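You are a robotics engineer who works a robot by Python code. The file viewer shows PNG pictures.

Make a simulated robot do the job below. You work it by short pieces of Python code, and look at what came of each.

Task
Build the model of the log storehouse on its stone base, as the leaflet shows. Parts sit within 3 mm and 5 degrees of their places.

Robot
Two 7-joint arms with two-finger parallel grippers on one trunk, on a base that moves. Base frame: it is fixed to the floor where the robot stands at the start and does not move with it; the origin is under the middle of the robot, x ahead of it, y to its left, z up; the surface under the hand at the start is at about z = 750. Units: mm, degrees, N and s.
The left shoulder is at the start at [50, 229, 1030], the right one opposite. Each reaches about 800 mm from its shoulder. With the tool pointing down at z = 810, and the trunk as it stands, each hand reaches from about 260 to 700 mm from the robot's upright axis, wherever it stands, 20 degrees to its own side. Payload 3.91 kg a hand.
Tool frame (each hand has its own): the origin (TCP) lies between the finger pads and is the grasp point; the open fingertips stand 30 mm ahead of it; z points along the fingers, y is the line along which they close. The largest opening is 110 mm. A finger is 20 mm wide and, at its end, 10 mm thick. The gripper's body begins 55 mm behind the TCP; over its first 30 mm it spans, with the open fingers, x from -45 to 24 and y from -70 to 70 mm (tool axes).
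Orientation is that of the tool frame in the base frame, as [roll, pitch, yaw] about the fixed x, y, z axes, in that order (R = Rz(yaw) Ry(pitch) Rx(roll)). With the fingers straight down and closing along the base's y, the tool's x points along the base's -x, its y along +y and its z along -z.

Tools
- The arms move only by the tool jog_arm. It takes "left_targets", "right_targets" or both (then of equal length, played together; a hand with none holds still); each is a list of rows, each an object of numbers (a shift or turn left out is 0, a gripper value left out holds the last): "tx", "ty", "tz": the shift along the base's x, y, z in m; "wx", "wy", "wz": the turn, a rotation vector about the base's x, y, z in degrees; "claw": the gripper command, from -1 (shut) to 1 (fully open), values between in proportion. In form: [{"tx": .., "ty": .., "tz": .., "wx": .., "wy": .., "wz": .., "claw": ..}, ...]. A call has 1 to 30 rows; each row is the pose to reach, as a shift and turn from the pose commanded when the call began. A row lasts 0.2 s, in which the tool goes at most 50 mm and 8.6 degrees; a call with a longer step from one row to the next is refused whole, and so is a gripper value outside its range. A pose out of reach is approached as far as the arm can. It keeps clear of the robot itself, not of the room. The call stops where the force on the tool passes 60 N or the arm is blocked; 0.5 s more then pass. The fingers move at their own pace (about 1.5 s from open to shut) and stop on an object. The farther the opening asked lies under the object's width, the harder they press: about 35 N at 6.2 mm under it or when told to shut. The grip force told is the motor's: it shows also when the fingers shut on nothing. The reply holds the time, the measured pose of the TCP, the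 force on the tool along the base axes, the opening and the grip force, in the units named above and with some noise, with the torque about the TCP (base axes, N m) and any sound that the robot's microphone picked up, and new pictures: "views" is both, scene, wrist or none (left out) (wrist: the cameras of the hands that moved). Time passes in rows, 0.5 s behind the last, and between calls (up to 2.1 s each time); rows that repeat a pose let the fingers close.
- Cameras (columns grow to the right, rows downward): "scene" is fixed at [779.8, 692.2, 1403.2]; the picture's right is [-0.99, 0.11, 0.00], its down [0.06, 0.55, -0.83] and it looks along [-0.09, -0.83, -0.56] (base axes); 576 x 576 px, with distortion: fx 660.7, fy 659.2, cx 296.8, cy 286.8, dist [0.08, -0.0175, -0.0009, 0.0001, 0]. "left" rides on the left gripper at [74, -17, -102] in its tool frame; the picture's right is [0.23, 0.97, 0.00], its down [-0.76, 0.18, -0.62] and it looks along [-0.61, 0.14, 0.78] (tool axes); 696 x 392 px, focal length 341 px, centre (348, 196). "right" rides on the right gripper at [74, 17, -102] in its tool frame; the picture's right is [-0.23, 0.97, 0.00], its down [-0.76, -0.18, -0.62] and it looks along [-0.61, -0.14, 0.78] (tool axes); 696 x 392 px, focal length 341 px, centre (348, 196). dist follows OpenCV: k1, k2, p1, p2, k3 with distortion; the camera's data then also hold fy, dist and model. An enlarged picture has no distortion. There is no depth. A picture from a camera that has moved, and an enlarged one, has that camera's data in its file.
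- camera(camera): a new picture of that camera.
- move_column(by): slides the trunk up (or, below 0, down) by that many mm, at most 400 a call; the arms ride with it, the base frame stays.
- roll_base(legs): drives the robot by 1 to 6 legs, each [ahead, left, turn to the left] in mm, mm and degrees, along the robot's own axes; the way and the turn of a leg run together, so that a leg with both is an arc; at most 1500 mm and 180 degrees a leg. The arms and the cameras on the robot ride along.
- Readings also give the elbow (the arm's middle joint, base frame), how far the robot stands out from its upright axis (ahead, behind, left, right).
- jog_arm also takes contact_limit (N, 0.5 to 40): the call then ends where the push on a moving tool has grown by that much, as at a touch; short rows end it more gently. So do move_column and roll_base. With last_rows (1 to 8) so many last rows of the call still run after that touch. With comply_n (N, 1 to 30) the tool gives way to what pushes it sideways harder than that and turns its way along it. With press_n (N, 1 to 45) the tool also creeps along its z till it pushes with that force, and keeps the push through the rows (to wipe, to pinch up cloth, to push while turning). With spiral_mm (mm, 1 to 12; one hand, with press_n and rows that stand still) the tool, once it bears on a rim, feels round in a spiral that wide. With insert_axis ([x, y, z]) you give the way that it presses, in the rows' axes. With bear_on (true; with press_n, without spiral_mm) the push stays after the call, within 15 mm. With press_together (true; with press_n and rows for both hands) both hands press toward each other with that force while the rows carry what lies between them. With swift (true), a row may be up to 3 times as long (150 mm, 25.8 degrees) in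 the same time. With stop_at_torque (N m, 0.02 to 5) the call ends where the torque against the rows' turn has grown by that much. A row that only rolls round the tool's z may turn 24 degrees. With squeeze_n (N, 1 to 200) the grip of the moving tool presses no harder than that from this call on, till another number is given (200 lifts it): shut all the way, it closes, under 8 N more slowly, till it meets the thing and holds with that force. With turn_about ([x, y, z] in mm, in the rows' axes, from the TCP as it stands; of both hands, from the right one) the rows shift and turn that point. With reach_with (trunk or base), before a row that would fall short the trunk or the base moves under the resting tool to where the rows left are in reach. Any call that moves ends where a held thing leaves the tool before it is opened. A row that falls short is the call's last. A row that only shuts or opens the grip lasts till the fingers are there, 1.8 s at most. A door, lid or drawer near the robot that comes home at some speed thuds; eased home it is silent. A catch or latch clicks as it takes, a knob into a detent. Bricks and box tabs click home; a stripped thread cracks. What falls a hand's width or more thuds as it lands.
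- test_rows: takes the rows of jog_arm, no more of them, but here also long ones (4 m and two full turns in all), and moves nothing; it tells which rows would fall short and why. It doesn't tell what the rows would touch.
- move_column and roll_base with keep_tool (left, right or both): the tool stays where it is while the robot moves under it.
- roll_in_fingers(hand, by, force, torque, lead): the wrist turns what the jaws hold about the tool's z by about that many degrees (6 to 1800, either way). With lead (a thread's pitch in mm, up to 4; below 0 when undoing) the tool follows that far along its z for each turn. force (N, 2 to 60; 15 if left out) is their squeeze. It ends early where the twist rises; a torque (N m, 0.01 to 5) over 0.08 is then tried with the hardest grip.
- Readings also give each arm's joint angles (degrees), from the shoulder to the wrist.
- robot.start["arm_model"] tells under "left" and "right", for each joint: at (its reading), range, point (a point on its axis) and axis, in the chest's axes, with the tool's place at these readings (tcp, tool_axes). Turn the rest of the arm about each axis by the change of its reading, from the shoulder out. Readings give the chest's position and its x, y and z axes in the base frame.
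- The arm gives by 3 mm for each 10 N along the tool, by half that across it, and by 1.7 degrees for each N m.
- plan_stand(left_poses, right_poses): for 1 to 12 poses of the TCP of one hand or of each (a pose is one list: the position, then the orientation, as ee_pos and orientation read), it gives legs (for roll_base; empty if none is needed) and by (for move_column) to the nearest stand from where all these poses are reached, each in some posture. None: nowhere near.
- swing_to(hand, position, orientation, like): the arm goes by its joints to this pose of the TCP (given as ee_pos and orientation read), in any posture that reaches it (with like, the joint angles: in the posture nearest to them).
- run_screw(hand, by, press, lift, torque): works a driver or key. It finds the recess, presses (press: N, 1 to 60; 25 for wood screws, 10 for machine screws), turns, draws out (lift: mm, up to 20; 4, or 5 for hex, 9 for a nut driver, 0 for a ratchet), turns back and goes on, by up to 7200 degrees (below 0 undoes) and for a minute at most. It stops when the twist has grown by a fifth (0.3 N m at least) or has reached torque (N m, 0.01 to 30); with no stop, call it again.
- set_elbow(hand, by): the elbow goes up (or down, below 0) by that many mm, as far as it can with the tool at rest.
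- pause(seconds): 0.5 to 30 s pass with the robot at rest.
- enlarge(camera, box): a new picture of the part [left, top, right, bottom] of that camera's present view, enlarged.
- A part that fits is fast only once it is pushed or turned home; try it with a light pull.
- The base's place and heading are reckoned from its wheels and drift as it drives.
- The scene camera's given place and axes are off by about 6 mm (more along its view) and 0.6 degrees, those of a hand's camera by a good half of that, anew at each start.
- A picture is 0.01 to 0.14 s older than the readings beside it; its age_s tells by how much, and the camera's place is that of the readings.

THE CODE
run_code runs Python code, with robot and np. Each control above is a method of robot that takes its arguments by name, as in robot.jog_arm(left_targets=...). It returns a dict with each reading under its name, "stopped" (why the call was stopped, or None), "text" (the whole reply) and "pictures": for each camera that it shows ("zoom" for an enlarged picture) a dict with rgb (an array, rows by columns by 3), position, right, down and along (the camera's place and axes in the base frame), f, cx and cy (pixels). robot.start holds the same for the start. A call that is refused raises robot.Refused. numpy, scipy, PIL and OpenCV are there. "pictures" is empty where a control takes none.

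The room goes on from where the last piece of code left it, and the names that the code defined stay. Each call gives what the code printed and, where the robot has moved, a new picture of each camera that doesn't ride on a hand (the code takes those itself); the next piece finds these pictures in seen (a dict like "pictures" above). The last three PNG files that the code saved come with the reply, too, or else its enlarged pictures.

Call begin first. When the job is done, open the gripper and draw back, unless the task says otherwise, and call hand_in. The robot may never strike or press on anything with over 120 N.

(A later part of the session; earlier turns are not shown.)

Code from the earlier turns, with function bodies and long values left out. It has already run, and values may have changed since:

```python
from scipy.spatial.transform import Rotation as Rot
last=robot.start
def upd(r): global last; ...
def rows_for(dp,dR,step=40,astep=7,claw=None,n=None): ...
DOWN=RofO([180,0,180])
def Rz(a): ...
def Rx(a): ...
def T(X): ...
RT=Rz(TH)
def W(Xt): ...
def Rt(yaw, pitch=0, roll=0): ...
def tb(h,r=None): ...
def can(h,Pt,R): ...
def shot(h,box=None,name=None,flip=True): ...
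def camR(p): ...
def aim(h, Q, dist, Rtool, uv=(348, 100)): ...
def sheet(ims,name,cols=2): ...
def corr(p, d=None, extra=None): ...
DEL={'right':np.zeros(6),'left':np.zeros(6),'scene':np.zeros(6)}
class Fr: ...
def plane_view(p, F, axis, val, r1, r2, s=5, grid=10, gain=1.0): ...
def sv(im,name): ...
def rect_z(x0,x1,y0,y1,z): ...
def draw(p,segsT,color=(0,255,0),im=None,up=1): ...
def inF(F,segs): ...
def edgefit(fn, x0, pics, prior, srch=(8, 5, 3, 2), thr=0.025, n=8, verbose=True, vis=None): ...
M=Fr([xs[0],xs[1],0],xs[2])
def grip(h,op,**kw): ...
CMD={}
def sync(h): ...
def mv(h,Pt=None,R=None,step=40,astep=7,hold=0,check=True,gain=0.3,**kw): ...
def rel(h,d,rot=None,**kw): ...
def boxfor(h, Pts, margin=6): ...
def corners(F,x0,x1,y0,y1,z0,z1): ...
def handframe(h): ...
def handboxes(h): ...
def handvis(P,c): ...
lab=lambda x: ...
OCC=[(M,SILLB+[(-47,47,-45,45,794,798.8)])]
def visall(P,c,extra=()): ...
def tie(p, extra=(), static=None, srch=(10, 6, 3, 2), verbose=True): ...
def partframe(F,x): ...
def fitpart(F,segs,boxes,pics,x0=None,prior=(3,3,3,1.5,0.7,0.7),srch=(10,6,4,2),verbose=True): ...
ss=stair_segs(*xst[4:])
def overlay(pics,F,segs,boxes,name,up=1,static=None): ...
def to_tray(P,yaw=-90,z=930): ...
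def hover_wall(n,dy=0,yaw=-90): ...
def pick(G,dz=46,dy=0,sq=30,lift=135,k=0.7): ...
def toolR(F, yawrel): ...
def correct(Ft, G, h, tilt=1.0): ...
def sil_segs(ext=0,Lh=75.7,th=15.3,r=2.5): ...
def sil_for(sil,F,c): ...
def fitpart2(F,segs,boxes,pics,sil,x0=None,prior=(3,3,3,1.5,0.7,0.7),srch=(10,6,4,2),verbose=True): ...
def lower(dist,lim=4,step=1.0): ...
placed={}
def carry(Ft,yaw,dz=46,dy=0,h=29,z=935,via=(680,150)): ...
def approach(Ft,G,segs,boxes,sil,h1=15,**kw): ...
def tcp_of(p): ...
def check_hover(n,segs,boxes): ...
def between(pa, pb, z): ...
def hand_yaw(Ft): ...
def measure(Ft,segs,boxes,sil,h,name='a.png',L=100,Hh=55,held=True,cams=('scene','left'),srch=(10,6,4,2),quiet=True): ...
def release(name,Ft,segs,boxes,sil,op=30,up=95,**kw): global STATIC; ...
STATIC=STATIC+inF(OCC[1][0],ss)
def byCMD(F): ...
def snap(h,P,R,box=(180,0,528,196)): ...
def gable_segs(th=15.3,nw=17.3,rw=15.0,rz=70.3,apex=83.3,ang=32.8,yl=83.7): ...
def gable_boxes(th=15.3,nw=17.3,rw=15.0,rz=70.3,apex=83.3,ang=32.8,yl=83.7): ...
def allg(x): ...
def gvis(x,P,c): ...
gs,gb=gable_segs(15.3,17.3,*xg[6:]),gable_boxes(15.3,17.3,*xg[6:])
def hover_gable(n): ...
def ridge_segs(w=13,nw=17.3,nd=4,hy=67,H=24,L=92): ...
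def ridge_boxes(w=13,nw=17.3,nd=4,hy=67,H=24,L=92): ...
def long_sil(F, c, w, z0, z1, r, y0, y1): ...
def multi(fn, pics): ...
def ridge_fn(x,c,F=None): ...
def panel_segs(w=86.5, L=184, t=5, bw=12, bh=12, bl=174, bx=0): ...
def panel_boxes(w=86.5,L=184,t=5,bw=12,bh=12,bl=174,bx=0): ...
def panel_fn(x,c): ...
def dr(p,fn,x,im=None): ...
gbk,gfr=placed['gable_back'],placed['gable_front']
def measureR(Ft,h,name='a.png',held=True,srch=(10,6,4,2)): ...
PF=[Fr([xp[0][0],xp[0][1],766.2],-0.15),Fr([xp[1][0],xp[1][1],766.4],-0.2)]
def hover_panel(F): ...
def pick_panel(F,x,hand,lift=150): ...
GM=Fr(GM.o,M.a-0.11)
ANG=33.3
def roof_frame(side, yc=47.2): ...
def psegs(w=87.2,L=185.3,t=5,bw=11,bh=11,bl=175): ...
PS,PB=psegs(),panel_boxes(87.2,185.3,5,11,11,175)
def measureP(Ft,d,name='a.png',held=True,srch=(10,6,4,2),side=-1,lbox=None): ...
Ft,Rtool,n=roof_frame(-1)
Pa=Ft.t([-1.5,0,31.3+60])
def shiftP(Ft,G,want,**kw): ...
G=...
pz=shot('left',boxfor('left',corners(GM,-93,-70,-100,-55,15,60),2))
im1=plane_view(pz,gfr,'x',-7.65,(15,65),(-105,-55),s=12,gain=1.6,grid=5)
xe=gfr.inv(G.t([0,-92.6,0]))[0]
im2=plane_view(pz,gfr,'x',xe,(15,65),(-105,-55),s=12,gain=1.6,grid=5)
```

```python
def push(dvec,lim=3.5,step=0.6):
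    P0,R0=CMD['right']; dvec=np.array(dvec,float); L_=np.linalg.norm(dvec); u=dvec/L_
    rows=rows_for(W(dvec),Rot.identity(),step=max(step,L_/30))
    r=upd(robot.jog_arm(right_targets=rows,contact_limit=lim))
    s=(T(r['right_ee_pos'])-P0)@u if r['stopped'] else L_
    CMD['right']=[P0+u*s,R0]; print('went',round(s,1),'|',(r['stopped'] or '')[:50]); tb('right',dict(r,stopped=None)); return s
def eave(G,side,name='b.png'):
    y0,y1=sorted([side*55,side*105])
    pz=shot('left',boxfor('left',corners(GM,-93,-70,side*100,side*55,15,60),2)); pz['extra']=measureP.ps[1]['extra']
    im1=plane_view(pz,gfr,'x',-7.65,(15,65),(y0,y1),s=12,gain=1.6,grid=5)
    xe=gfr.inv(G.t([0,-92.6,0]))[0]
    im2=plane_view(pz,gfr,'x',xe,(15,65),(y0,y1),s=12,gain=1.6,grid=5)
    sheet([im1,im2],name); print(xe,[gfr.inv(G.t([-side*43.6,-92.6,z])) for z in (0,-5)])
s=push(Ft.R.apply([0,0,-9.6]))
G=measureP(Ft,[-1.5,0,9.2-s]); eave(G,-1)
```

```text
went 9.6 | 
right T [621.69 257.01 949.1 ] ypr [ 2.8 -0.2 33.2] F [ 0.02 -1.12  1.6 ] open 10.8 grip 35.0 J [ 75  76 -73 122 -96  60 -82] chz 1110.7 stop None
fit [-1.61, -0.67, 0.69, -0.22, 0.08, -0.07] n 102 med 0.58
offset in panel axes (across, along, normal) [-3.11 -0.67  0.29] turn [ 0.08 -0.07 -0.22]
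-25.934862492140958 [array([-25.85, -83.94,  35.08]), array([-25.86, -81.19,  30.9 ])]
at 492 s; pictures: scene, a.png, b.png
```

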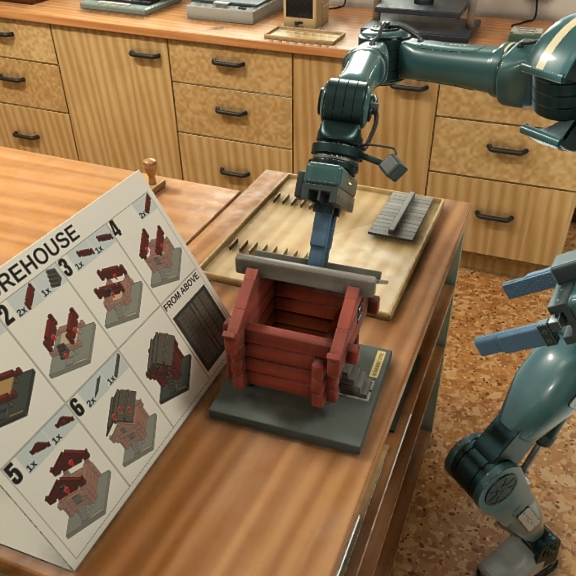

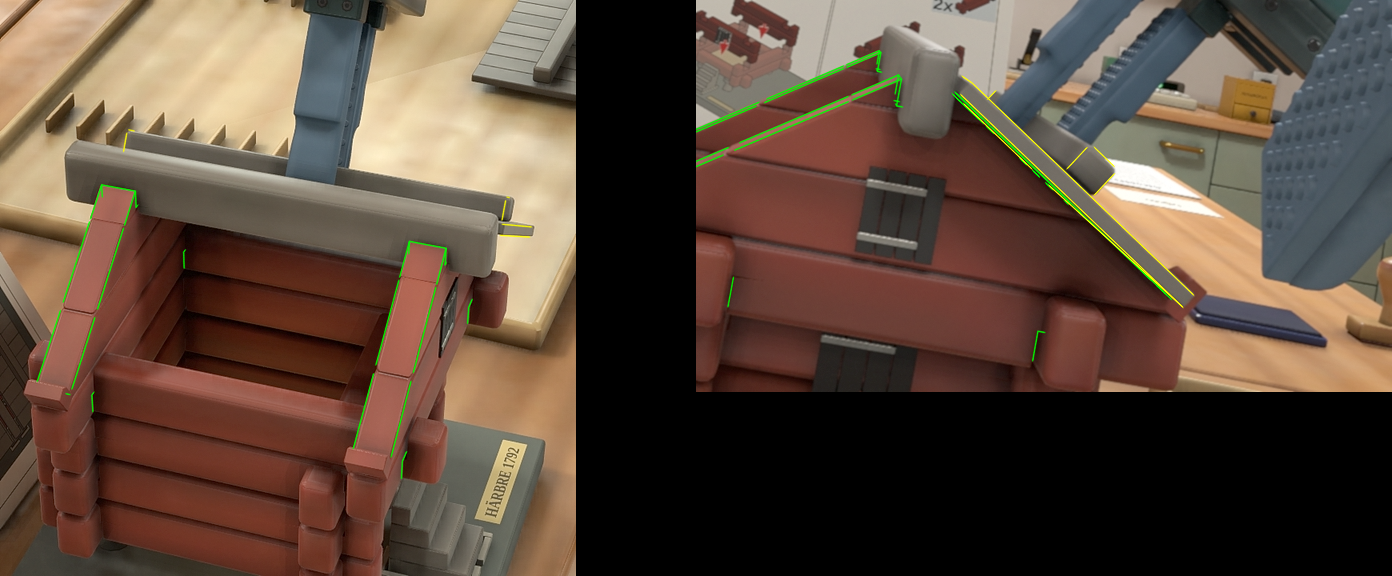

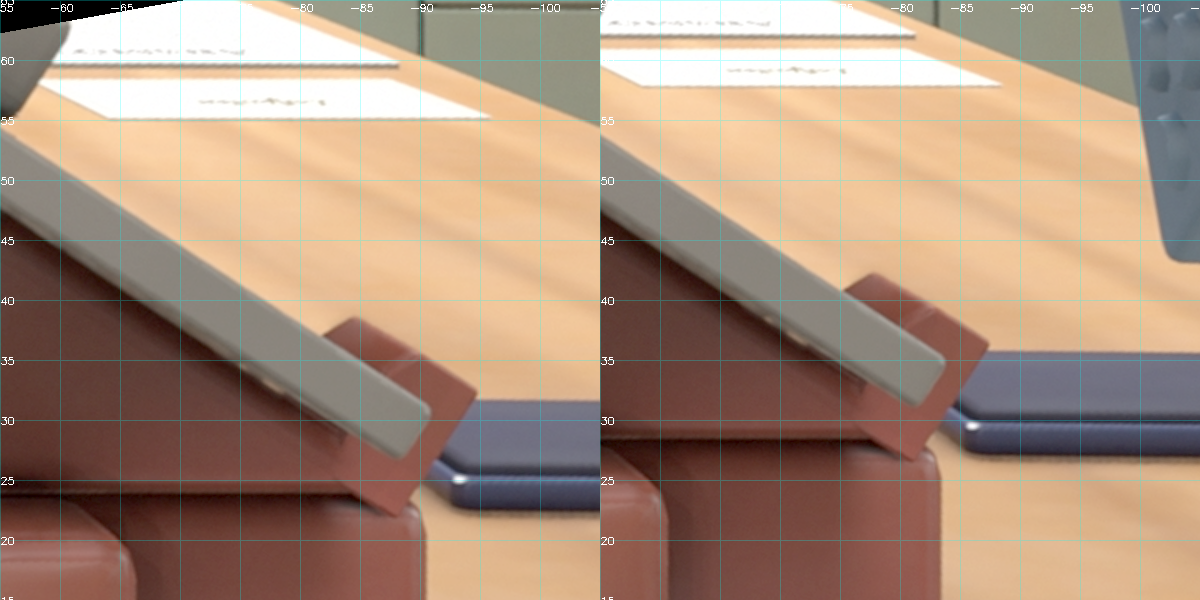

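```python
rel('right',Ft.R.apply([0,0,0.5]),hold=1)
s=push(Ft.R.apply([2.6,0.2,0]),lim=3,step=0.4)
G=measureP(Ft,[-0.5,0,0.5]); eave(G,-1)
```

```text
went 2.6 | 
right T [623.13 254.49 948.3 ] ypr [ 3.  -0.2 33.3] F [-0.27  0.08  1.7 ] open 10.8 grip 34.9 J [ 74  77 -73 122 -96  60 -83] chz 1110.6 stop None
fit [-0.68, -0.42, -0.3, -0.04, -0.04, 0.19] n 109 med 0.54
offset in panel axes (across, along, normal) [-1.18 -0.42  0.2 ] turn [-0.04  0.19 -0.04]
-25.67452243019862 [array([-25.45, -85.74,  33.77]), array([-25.47, -82.98,  29.61])]
at 494 s; pictures: scene, a.png, b.png
```

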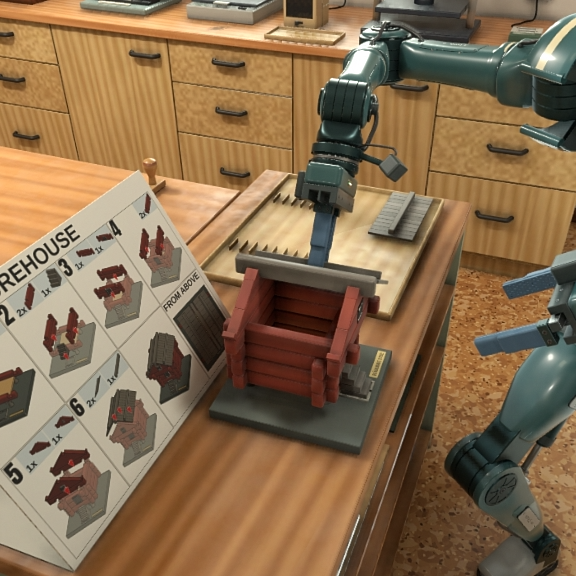

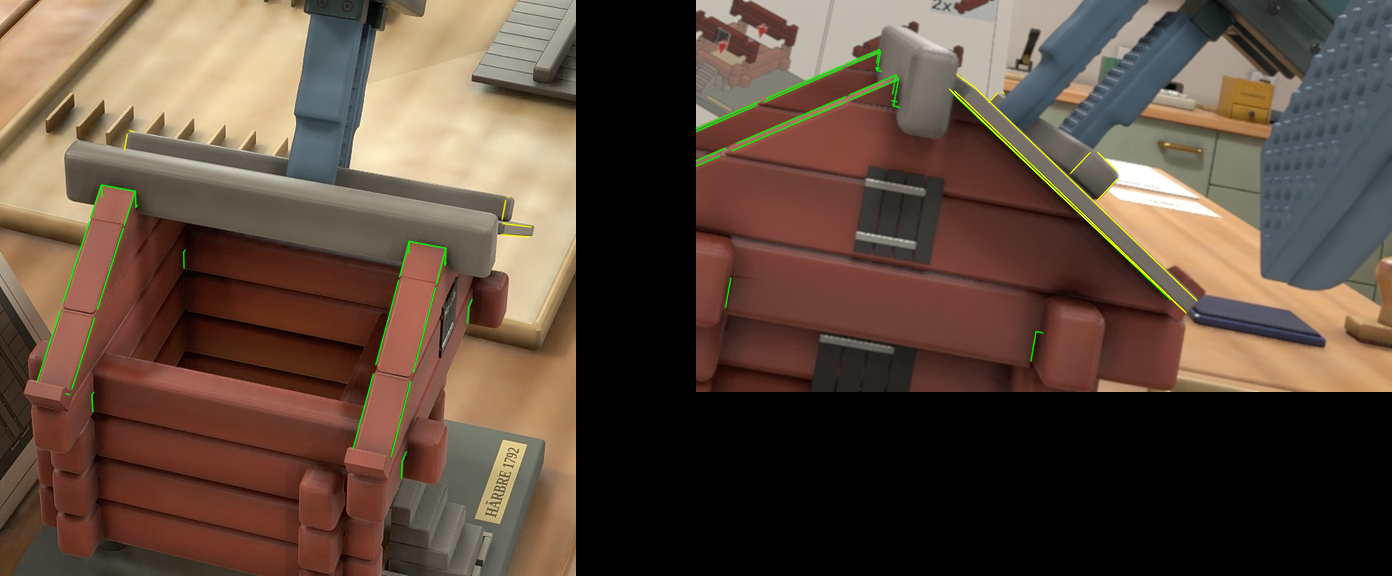

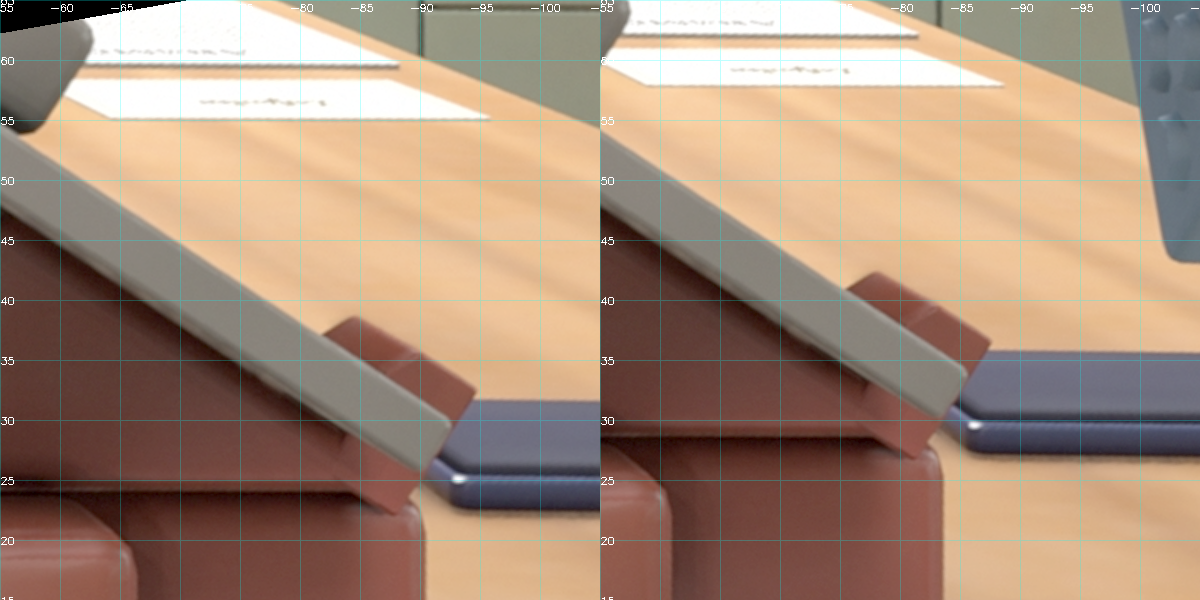

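```python
grip('right',24); upd(robot.pause(seconds=0.8)); tb('right')
r=rel('right',Ft.R.apply([0,0,25]),step=4,contact_limit=4); tb('right')
rel('right',Ft.R.apply([0,0,35]))
G=measureP(Ft,[-0.5,0,0]); eave(G,-1); placed['roof_R']=G; OCC.append((G,PB))
mv('right',[630,100,990],Rt(-30),step=30); tb('right')
FtL,RtoolL,nL=roof_frame(1)
for R_ in [RtoolL,RtoolL*Rz(180)]:
    poses=[[*map(float,W(FtL.t([0,0,31.3+d]))),*map(float,R_.as_euler('xyz',degrees=True))] for d in (0,60)]
    print(robot.plan_stand(right_poses=poses)['text'].replace('\n',' '),'|',robot.plan_stand(left_poses=poses)['text'].replace('\n',' '))
print(FtL.t([0,0,31.3]))
```

```text
right T [623.05 254.22 947.9 ] ypr [ 3.  -0.2 33.3] F [-0.07  1.21  3.2 ] open 23.6 grip 0.1 J [ 74  77 -73 122 -96  60 -83] chz 1110.6 stop None
right T [623.56 240.59 968.6 ] ypr [ 3.  -0.2 33.4] F [-0.09 -0.05  0.6 ] open 23.7 grip 0.0 J [ 76  80 -71 124 -92  62 -84] chz 1110.6 stop None
fit [-0.22, -0.97, 0.14, 0.2, -0.09, 0.05] n 105 med 0.56
offset in panel axes (across, along, normal) [-0.72 -0.97  0.14] turn [-0.09  0.05  0.2 ]
-26.21704751831569 [array([-25.81, -86.53,  33.42]), array([-25.84, -83.77,  29.25])]
right T [629.28 100.03 989.1 ] ypr [-30.1  -0.3   0. ] F [ 0.22  0.   -0.1 ] open 23.7 grip 0.1 J [ 81  86 -66 127 -81 102 -55] chz 1110.6 stop None
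legs: [[150.0, 75.0, 0.0]] by: 0.0 | legs: [[150.0, 75.0, 0.0], [0.0, 0.0, -30.0]] by: 0.0
legs: [[150.0, 75.0, 0.0]] by: 0.0 | legs: [[150.0, 75.0, 0.0], [0.0, 0.0, -30.0]] by: 0.0
[618.   388.64 948.06]
at 500 s; pictures: scene, a.png, b.png
```

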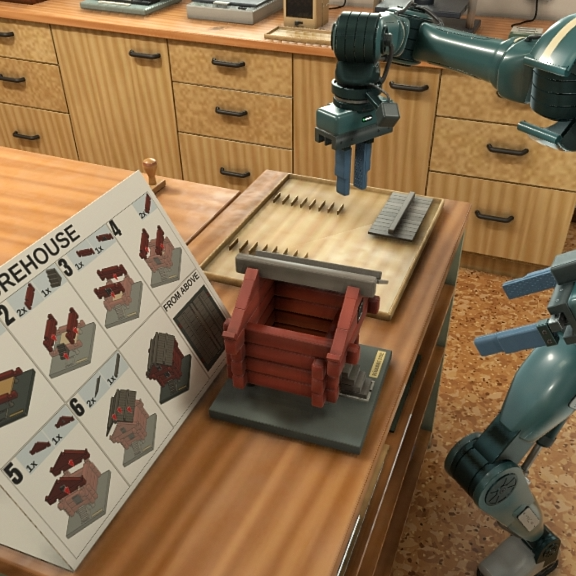

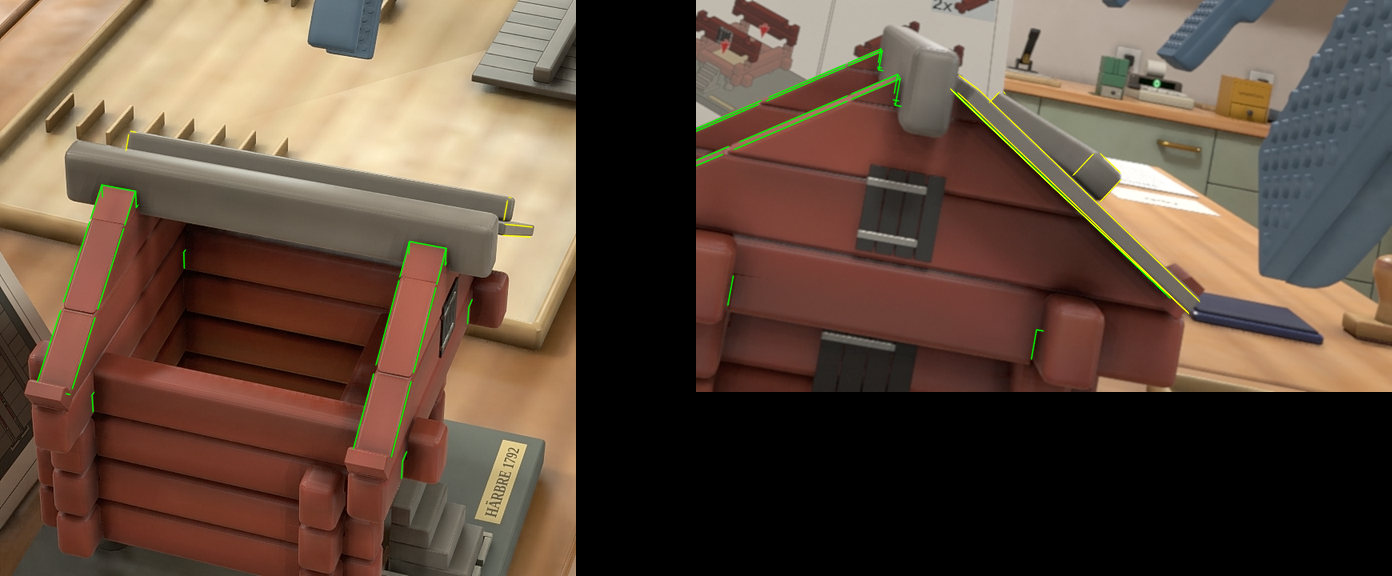

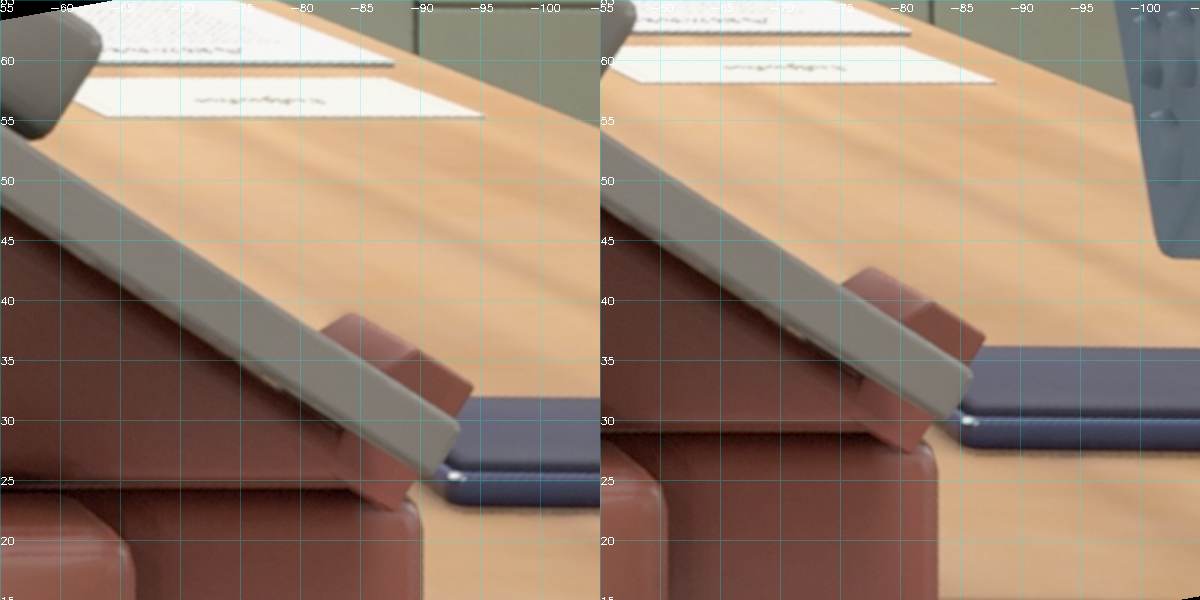

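```python
F=PF[1]
mv('right',[640,-60,950],Rt(-90+F.a)); tb('right')
def test_path(h,pts):
    P0,R0=CMD[h]; rows=[]
    for P,R in pts:
        d=W(np.array(P)-P0)/1000; w=(R*R0.inv()).as_rotvec(degrees=True)
        rows.append(dict(tx=d[0],ty=d[1],tz=d[2],wx=w[0],wy=w[1],wz=w[2]))
    return robot.test_rows(**{h+'_targets':[{k:float(v) for k,v in r.items()} for r in rows]})['text']
Rq=Rt(-90+F.a)
print(test_path('right',[([625,-130,900],Rq),(F.t([0,0,90]),Rq),(F.t([0,0,52]),Rq),(F.t([0,0,31]),Rq),(F.t([0,0,90]),Rq),([640,-60,950],Rq)]))
```

```text
right T [640.86 -59.59 950.6 ] ypr [-90.2  -0.2   0. ] F [0.35 0.19 0.5 ] open 23.7 grip 0.1 J [ 82 123 -78 134 -83  91 -25] chz 1108.8 stop None
every row is in reach
at 502 s; pictures: scene
```

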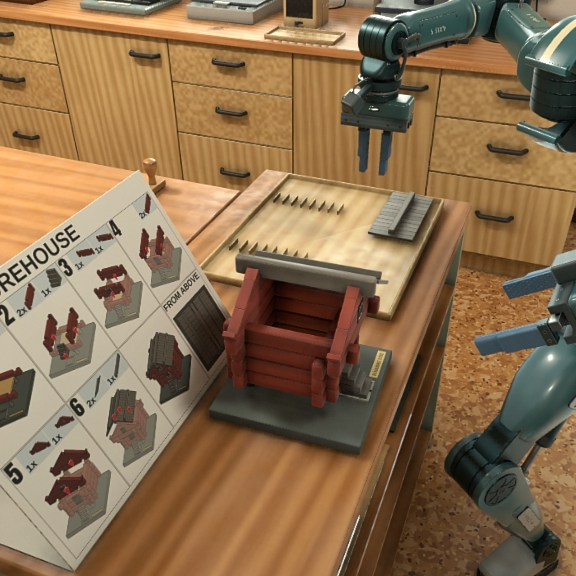

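```python
mv('right',[625,-130,900],Rq); mv('right',F.t([0,0,90]),Rq); tb('right')
def hover_panel2(F):
    mv('right',F.t([0,0,52]),Rt(-90+F.a),step=20,hold=1); tb('right')
    a=shot('right',[150,0,550,225]); hand=tcp_of(a)
    pics=[a]; x0=np.r_[F.o,F.a,87.5,185.3,11,11,0]
    f,v=multi(panel_fn,pics)(x0); x=edgefit(f,x0,pics,[2,1,1,.2,.01,.01,.01,.01,1],vis=lambda x,P,c:v(x,P,c)&handvis(P,c),srch=(10,6,4))
    print(x[:3],hand,CMD['right'][0])
    sv(dr(a,panel_fn,x)[::-1,::-1].copy(),'a.png'); return x,hand
x,hand=hover_panel2(F)
```

```text
right T [ 609.08 -207.93  857.1 ] ypr [-89.9  -0.2   0.1] F [ 0.32 -0.17  0.3 ] open 23.7 grip 0.1 J [  80  147 -105  128  -95   68  -55] chz 1117.1 stop None
right T [ 612.39 -208.22  817.8 ] ypr [-89.9  -0.1   0.1] F [ 0.36 -0.04 -0.3 ] open 23.7 grip 0.1 J [  73  141 -112  125  -98   56  -52] chz 1117.1 stop None
fit [610.76, -208.52, 766.25, -0.34, 87.5, 185.3, 11.0, 11.0, -0.1] n 25 med 1.09
[ 610.76 -208.52  766.25] [ 611.59 -208.58  817.08] [ 611.84 -208.43  818.22]
at 505 s; pictures: scene, a.png
```

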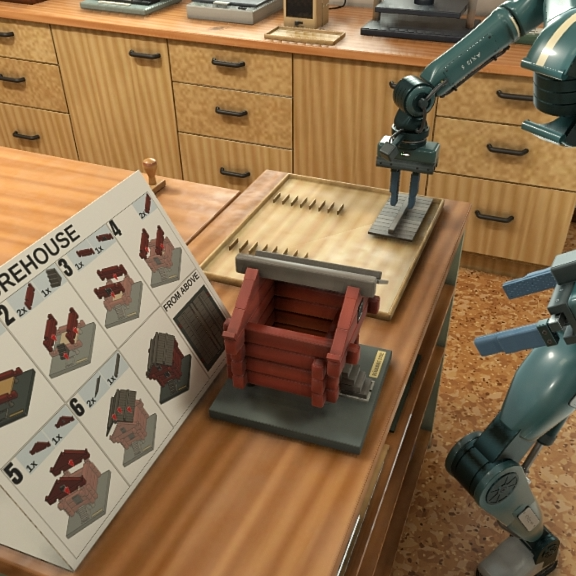

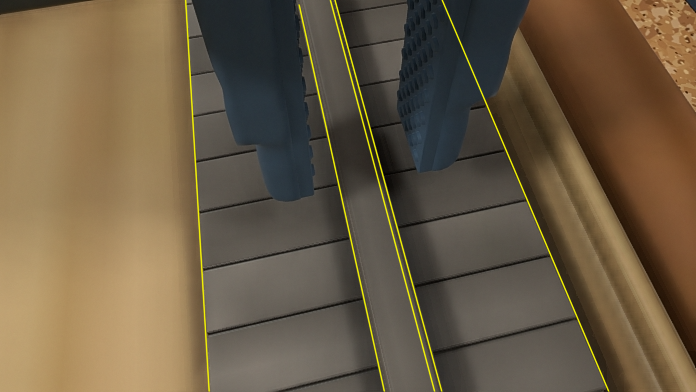

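```python
F2=Fr(F.o+[0,0,0.3],F.a)
pick_panel(F2,x,hand,lift=50)
mv('right',[635,-130,900],Rq,step=25); mv('right',[640,-70,1015],Rq,step=25); tb('right')
b=shot('scene',boxfor('scene',corners(Fr(CMD['right'][0]),-55,55,-100,100,-50,10)),'a.png')
print(last['robot x, y, heading'],last['stands out'],last['left_elbow'],last['right_elbow'])
pl=shot('left',None,'b.png')
```

```text
right T [ 612.08 -208.27  797.3 ] ypr [-89.9  -0.1   0.1] F [-0.68  0.43  1.  ] open 23.7 grip 0.1 J [  68  137 -114  124  -98   48  -50] chz 1116.5 stop None
right T [ 612.17 -208.23  797.4 ] ypr [-90.2  -0.2   0. ] F [-0.13 -0.41 -1.1 ] open 10.8 grip 35.4 J [  68  137 -114  124  -98   48  -49] chz 1116.5 stop None
right T [ 612.24 -209.43  814.8 ] ypr [-90.2  -0.2   0. ] F [ 0.34  0.63 -1.1 ] open 10.8 grip 35.2 J [  66  139 -111  125  -96   50  -51] chz 1116.5 stop None
right T [ 611.63 -208.06  848.7 ] ypr [-90.2  -0.2   0. ] F [ 0.68 -0.21  0.  ] open 10.8 grip 34.8 J [  65  143 -104  127  -91   54  -54] chz 1115.5 stop None
right T [ 641.23  -70.36 1014.5 ] ypr [-90.2  -0.2   0. ] F [ 0.08  0.49 -1.8 ] open 10.8 grip 35.2 J [ 61 131 -56 131 -69  86 -31] chz 1118.8 stop None
[156.4, -27.5, 26.4] [428.0, 295.0, 484.0, 543.0] [231.4, 476.1, 1163.4] [267.1, -498.4, 1220.6]
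at 516 s; pictures: scene, a.png, b.png
```

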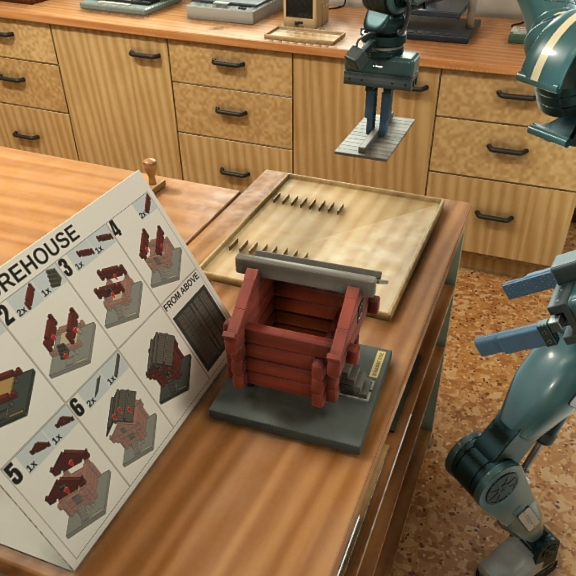

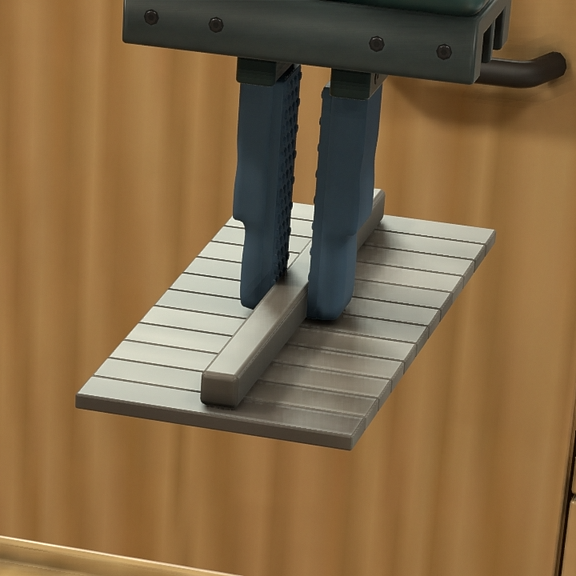

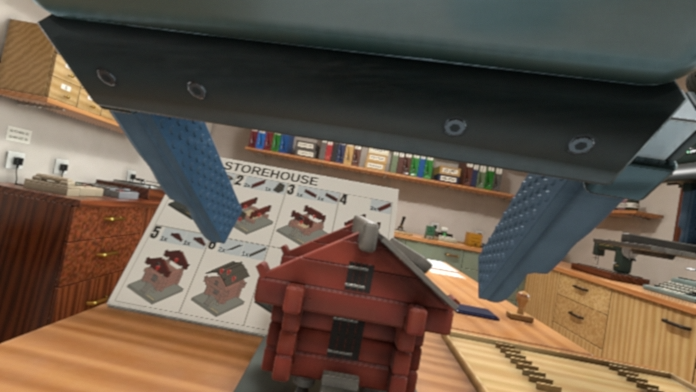

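```python
r=upd(robot.roll_base(legs=[[221,172,0]])); print(r['stopped'],r['robot x, y, heading'],T([*r['robot x, y, heading'][:2],0]))
upd(robot.pause(seconds=1)); sync('right'); sync('left'); tb('right'); tb('left')
for yaw,dist in [(-15,385),(-22,385),(-30,385)]:
    Rl=Rt(yaw,54); Pl=aim('left',[610,345,885],dist,Rl); print(Pl,can('left',Pl,Rl)[:150])
print(test_path('right',[([630,330,1040],Rt(M.a)),(FtL.t([0,0,31.3+70]),RtoolL),(FtL.t([0,0,31.3+30]),RtoolL),(FtL.t([0,0,31.3]),RtoolL)]))
```

```text
None [273.4, 225.1, 26.7] [136.86 326.63   0.  ]
right T [ 628.4   211.26 1015.2 ] ypr [-90.   -0.2   0.1] F [-0.49 -0.14  0.4 ] open 10.8 grip 35.6 J [ 61 131 -56 131 -69  86 -31] chz 1117.6 stop None
left T [348.36 614.61 965.2 ] ypr [-7.1 53.9  0.2] F [ 0.43  0.68 -0.4 ] open 110.2 grip 0.0 J [ 103   41 -112  138   35  -37   67] chz 1117.6 stop None
[366.47 394.05 974.06] left hand would fall short: row 5, 6 (row 5: the arm would meet the robot's body; short by 27.0 mm and 1.0 degrees; no clear posture reaches the last 
[374.26 423.37 974.06] every row is in reach
[387.47 455.41 974.06] every row is in reach
every row is in reach
at 519 s; pictures: scene
```

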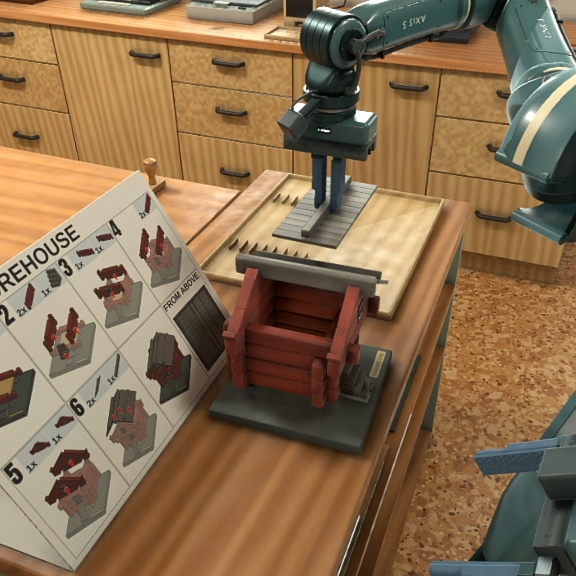

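```python
Rl=Rt(-25,54); Pl=aim('left',[610,345,880],385,Rl); mv('left',Pl,Rl,step=30); upd(robot.pause(seconds=0.5)); tb('left')
pl=shot('left',[190,0,530,200])
st=inF(gbk,gs)+inF(gfr,gs)
def tie(p,extra=(),static=None,srch=(10,6,3,2),verbose=True,x0=None,pr=None):
    static=STATIC if static is None else static
    p.pop('extra',None); S_=np.array(static,float)
    c0=M.t([0,0,800])
    def tf(x,P): return c0+x[:3]+Rot.from_rotvec(np.radians(x[3:])).apply(P-c0)
    f=lambda x: tf(x,S_.reshape(-1,3)).reshape(-1,2,3)
    if pr is None: pr=[.5,.5,.5,.05,.05,.05] if p['cam']=='scene' else [1,1,1,.15,.15,.15]
    if x0 is None: x0=np.zeros(6) if p['cam']=='scene' else DRIFT
    x=edgefit(f,x0,[p],pr,srch=srch,vis=lambda x,P,c:visall(c0+Rot.from_rotvec(np.radians(x[3:])).inv().apply(P-c0-x[:3]),c,extra),verbose=verbose)
    q=corr(p); Rw=RT*Rot.from_rotvec(np.radians(x[3:]))*RT.inv()
    pos=W(c0)+Rw.inv().apply(q['position']-W(c0+x[:3])); Rn=Rw.inv()*Rot.from_matrix(camR(q))
    R0=Rot.from_matrix(camR(p))
    d=np.r_[R0.inv().apply(pos-p['position']),(R0.inv()*Rn).as_rotvec(degrees=True)]
    p['extra']=d-DEL[p['cam']]
    return x
DRIFT=np.zeros(6)
im0=draw(pl,st,(255,0,255),up=2)
xd=tie(pl,static=STATIC,srch=(20,14,8,4,3),pr=[5,5,1,.15,.15,.6])
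sv(draw(pl,st+inF(OCC[1][0],ss)+inF(placed['roof_R'],PS),(0,255,0),im0,up=2)[::-1,::-1].copy(),'a.png')
```

```text
left T [378.04 435.25 969.2 ] ypr [-24.7  53.9  -0.1] F [0.43 0.68 0.2 ] open 110.2 grip 0.1 J [  97   10 -103  137   33  -48   74] chz 1118.0 stop None
fit [-2.47, -0.23, -0.37, 0.23, -0.0, 0.34] n 402 med 0.67
at 521 s; pictures: scene, a.png
```

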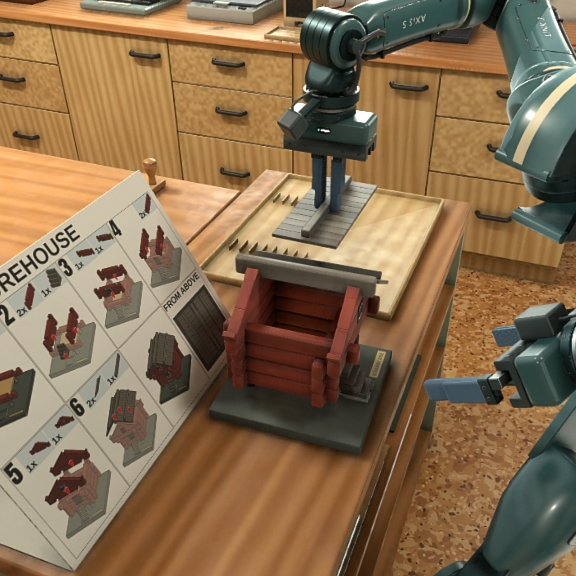

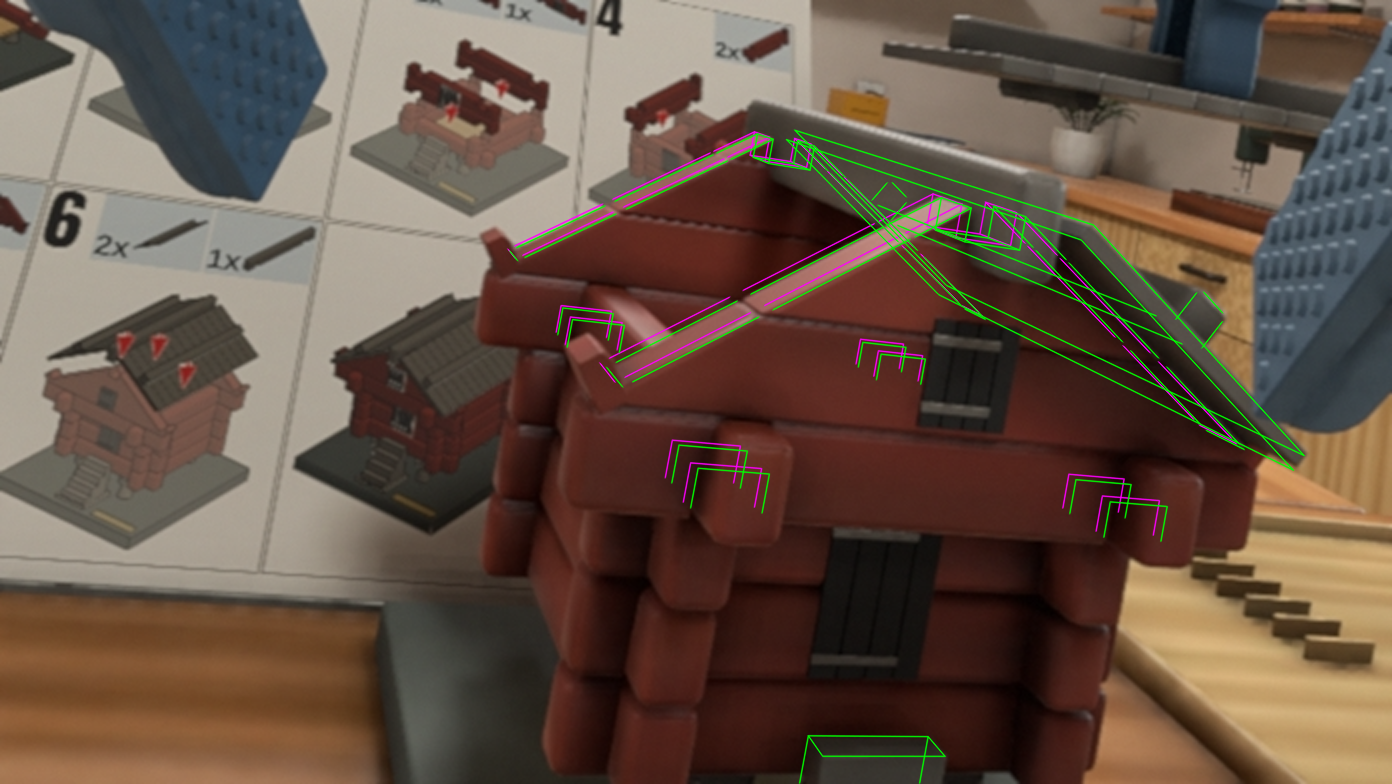

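```python
DRIFT=xd.copy(); dv=np.array([xd[0],xd[1],0])
Ft=FtL; Rtool=Rz(0.25)*RtoolL
print(Ft.R.apply([1,0,0]))
mv('right',[630,230,1035],Rt(-50),step=25,astep=5)
mv('right',[625,330,1040],Rt(M.a),step=25,astep=5); tb('right')
mv('right',Ft.t([1.5,0,31.3+70])+dv,Rtool,step=20,astep=4); tb('right')
r=mv('right',Ft.t([1.5,0,31.8+25])+dv,Rtool,step=5,contact_limit=3); tb('right')
def measureP(Ft,d,name='a.png',srch=(10,6,4,2)):
    g=Fr(Ft.t(d),R=Ft.R)
    ps=[shot('scene',boxfor('scene',corners(g,-50,50,-100,100,-25,25)+corners(GM,-75,75,-20,92,0,90)+corners(M,-110,-70,-20,20,767,800)))]
    ps.append(shot('left',boxfor('left',corners(g,-50,50,-95,95,-25,20)+corners(GM,-75,-60,-85,20,10,95),3)))
    st=inF(gbk,gs)+inF(gfr,gs)
    tie(ps[0],[(g,PB)],static=STATIC,verbose=True); tie(ps[1],[(g,PB)],static=st+STATIC,verbose=True)
    x=fitpart(g,PS,PB,ps,prior=(3,3,3,.3,.3,.3),srch=srch)
    G=partframe(g,x); overlay(ps,G,PS,PB,name,static=STATIC); measureP.ps=ps
    print('offset in panel axes (across, along, normal)',Ft.inv(G.o),'turn',(Ft.R.inv()*G.R).as_rotvec(degrees=True))
    return G
G=measureP(Ft,[1.5,0,25],srch=(14,10,6,4,2))
```

```text
[ 0.04 -0.83  0.55]
right T [ 624.53  328.37 1038.9 ] ypr [3.2 0.1 0. ] F [-0.18  0.13 -0.5 ] open 10.8 grip 35.3 J [ 61  98 -39 127 -73 105 -96] chz 1118.0 stop None
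right T [ 613.63  425.61 1007.2 ] ypr [  3.1   0.2 -33.2] F [-0.21 -0.68 -0.3 ] open 10.8 grip 34.6 J [ 117   56 -116  108  -71  116  -80] chz 1119.4 stop None
right T [614.57 400.45 970.2 ] ypr [  3.2  -0.2 -33.2] F [-0.09  0.18 -0.7 ] open 10.8 grip 35.3 J [ 118   59 -123  113  -74  110  -80] chz 1119.5 stop None
fit [0.02, 0.52, 0.62, 0.0, -0.07, 0.0] n 354 med 0.55
fit [-1.56, -1.1, -0.28, 0.12, -0.12, 0.36] n 315 med 0.94
fit [-0.1, -0.84, -0.15, 0.16, -0.11, -0.15] n 115 med 0.51
offset in panel axes (across, along, normal) [ 1.4  -0.84 24.85] turn [-0.11 -0.15  0.16]
at 532 s; pictures: scene, a.png
```

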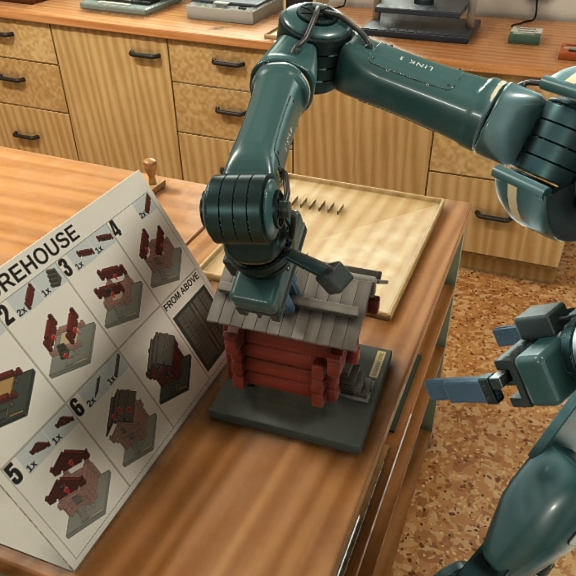

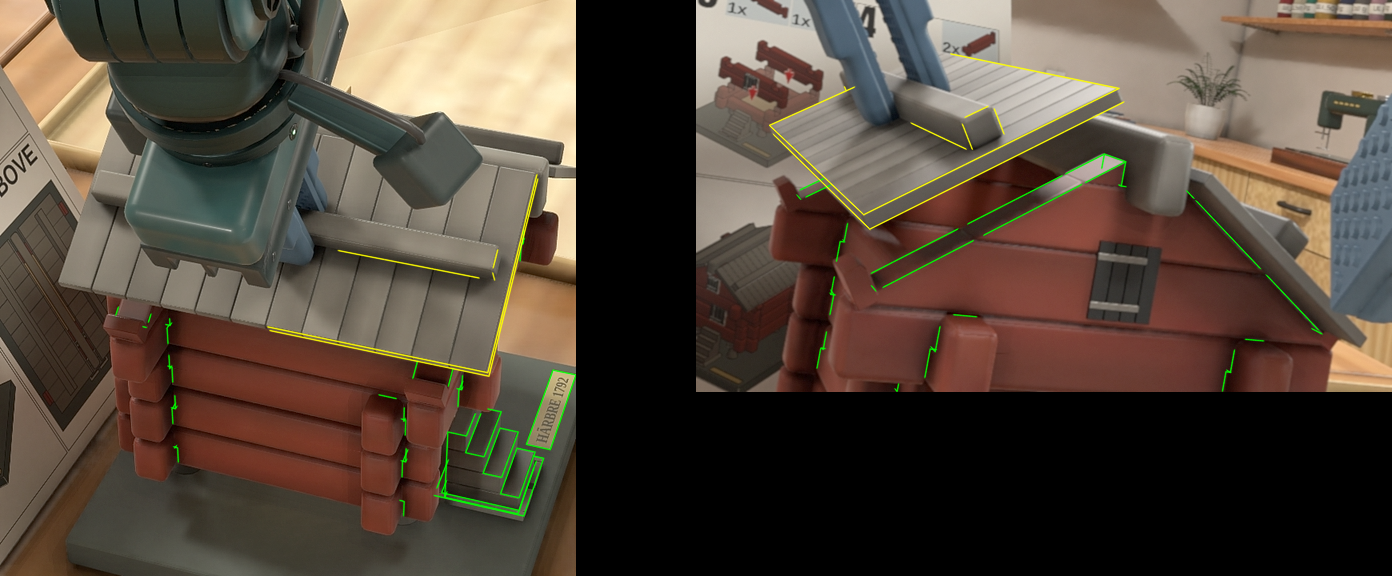

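```python
shiftP(Ft,G,[2.2,0,25],hold=1)
r=rel('right',Ft.R.apply([0,0,-16]),step=2,contact_limit=3,gain=0); tb('right')
for i in range(3):
    G=measureP(Ft,[2.2,0,9]); e=Ft.inv(G.o)
    if abs(e[1])<0.5 and abs(e[0]-2.2)<0.7 or i==2: break
    shiftP(Ft,G,[2.2,0,9],hold=1)
eave(G,1)
```

```text
right T [614.54 391.28 957.3 ] ypr [  3.1  -0.2 -33.2] F [ 0.17  0.32 -0.2 ] open 10.8 grip 35.0 J [ 117   61 -124  114  -76  109  -80] chz 1119.5 stop None
fit [0.09, 0.75, 0.58, 0.0, -0.02, 0.03] n 326 med 0.56
fit [1.19, -1.31, -0.69, 0.37, -0.14, 0.49] n 253 med 0.82
fit [-0.38, 0.17, 0.2, 0.31, -0.12, -0.43] n 113 med 0.7
offset in panel axes (across, along, normal) [1.82 0.17 9.2 ] turn [-0.12 -0.43  0.31]
-25.776894697151754 [array([-26.24,  89.09,  42.06]), array([-26.23,  86.32,  37.9 ])]
at 534 s; pictures: scene, a.png, b.png
```

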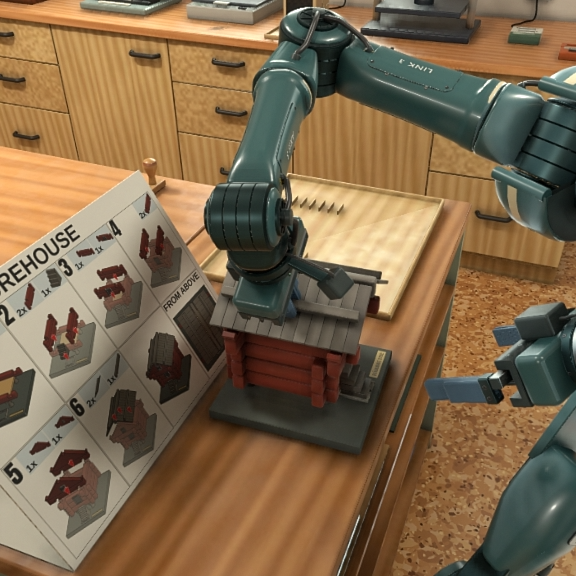

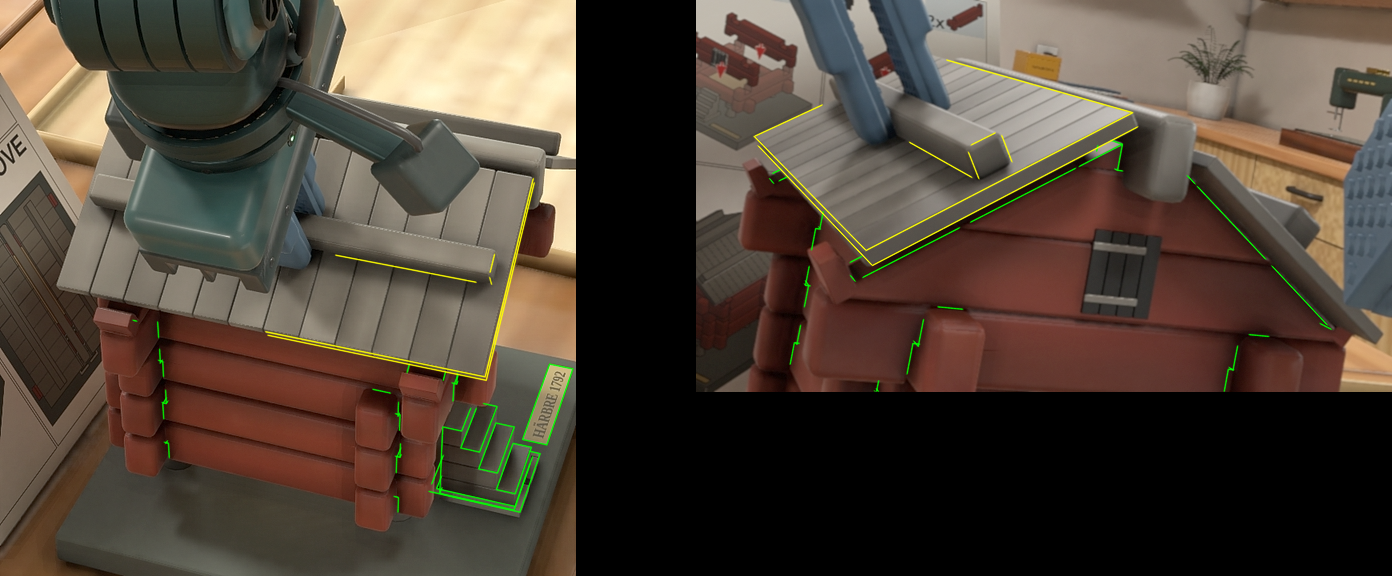

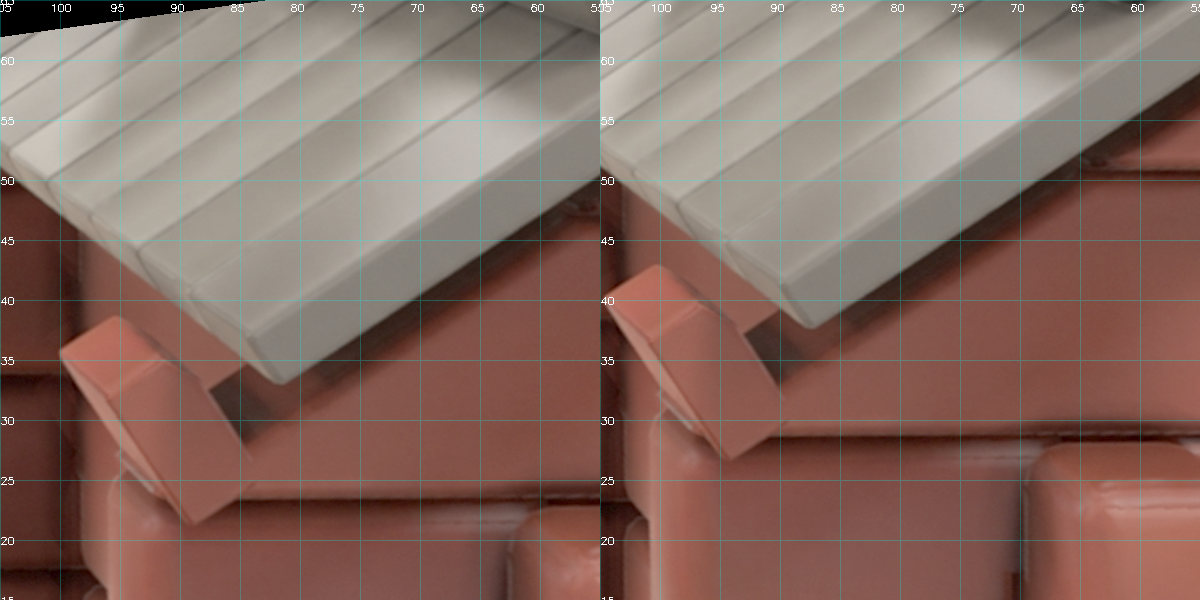

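```python
s=push(Ft.R.apply([-0.8,0,-9.0]))
G=measureP(Ft,[1.0,0,max(0,9.2-s)]); e=Ft.inv(G.o)
if e[2]<1.2:
    s=push(Ft.R.apply([-max(0,e[0]-0.4),0,0]),lim=3,step=0.4) if e[0]>0.8 else 0
    G=measureP(Ft,[0.5,0,0.3])
eave(G,1)
```

```text
went 9.0 | 
right T [615.05 388.38 951.6 ] ypr [  3.1  -0.1 -33.3] F [0.84 0.33 0.  ] open 10.8 grip 34.9 J [ 116   62 -124  114  -77  108  -80] chz 1119.5 stop None
fit [0.14, 0.7, 0.58, -0.01, 0.02, -0.01] n 311 med 0.5
fit [-0.23, -0.89, -0.03, 0.61, -0.23, -0.04] n 173 med 0.78
fit [-1.43, 0.11, 0.28, 0.52, 0.05, -0.61] n 108 med 0.67
offset in panel axes (across, along, normal) [-0.43  0.11  0.44] turn [ 0.04 -0.61  0.52]
fit [0.13, 0.71, 0.6, -0.01, 0.02, -0.01] n 310 med 0.51
fit [1.49, -1.45, -0.25, 0.43, -0.27, 0.24] n 174 med 0.71
fit [-0.84, 0.04, 0.29, 0.46, -0.07, -0.5] n 109 med 0.65
offset in panel axes (across, along, normal) [-0.34  0.04  0.59] turn [-0.07 -0.5   0.47]
-25.881202342043135 [array([-26.47,  85.89,  33.7 ]), array([-26.45,  83.11,  29.54])]
at 538 s; pictures: scene, a.png, b.png
```

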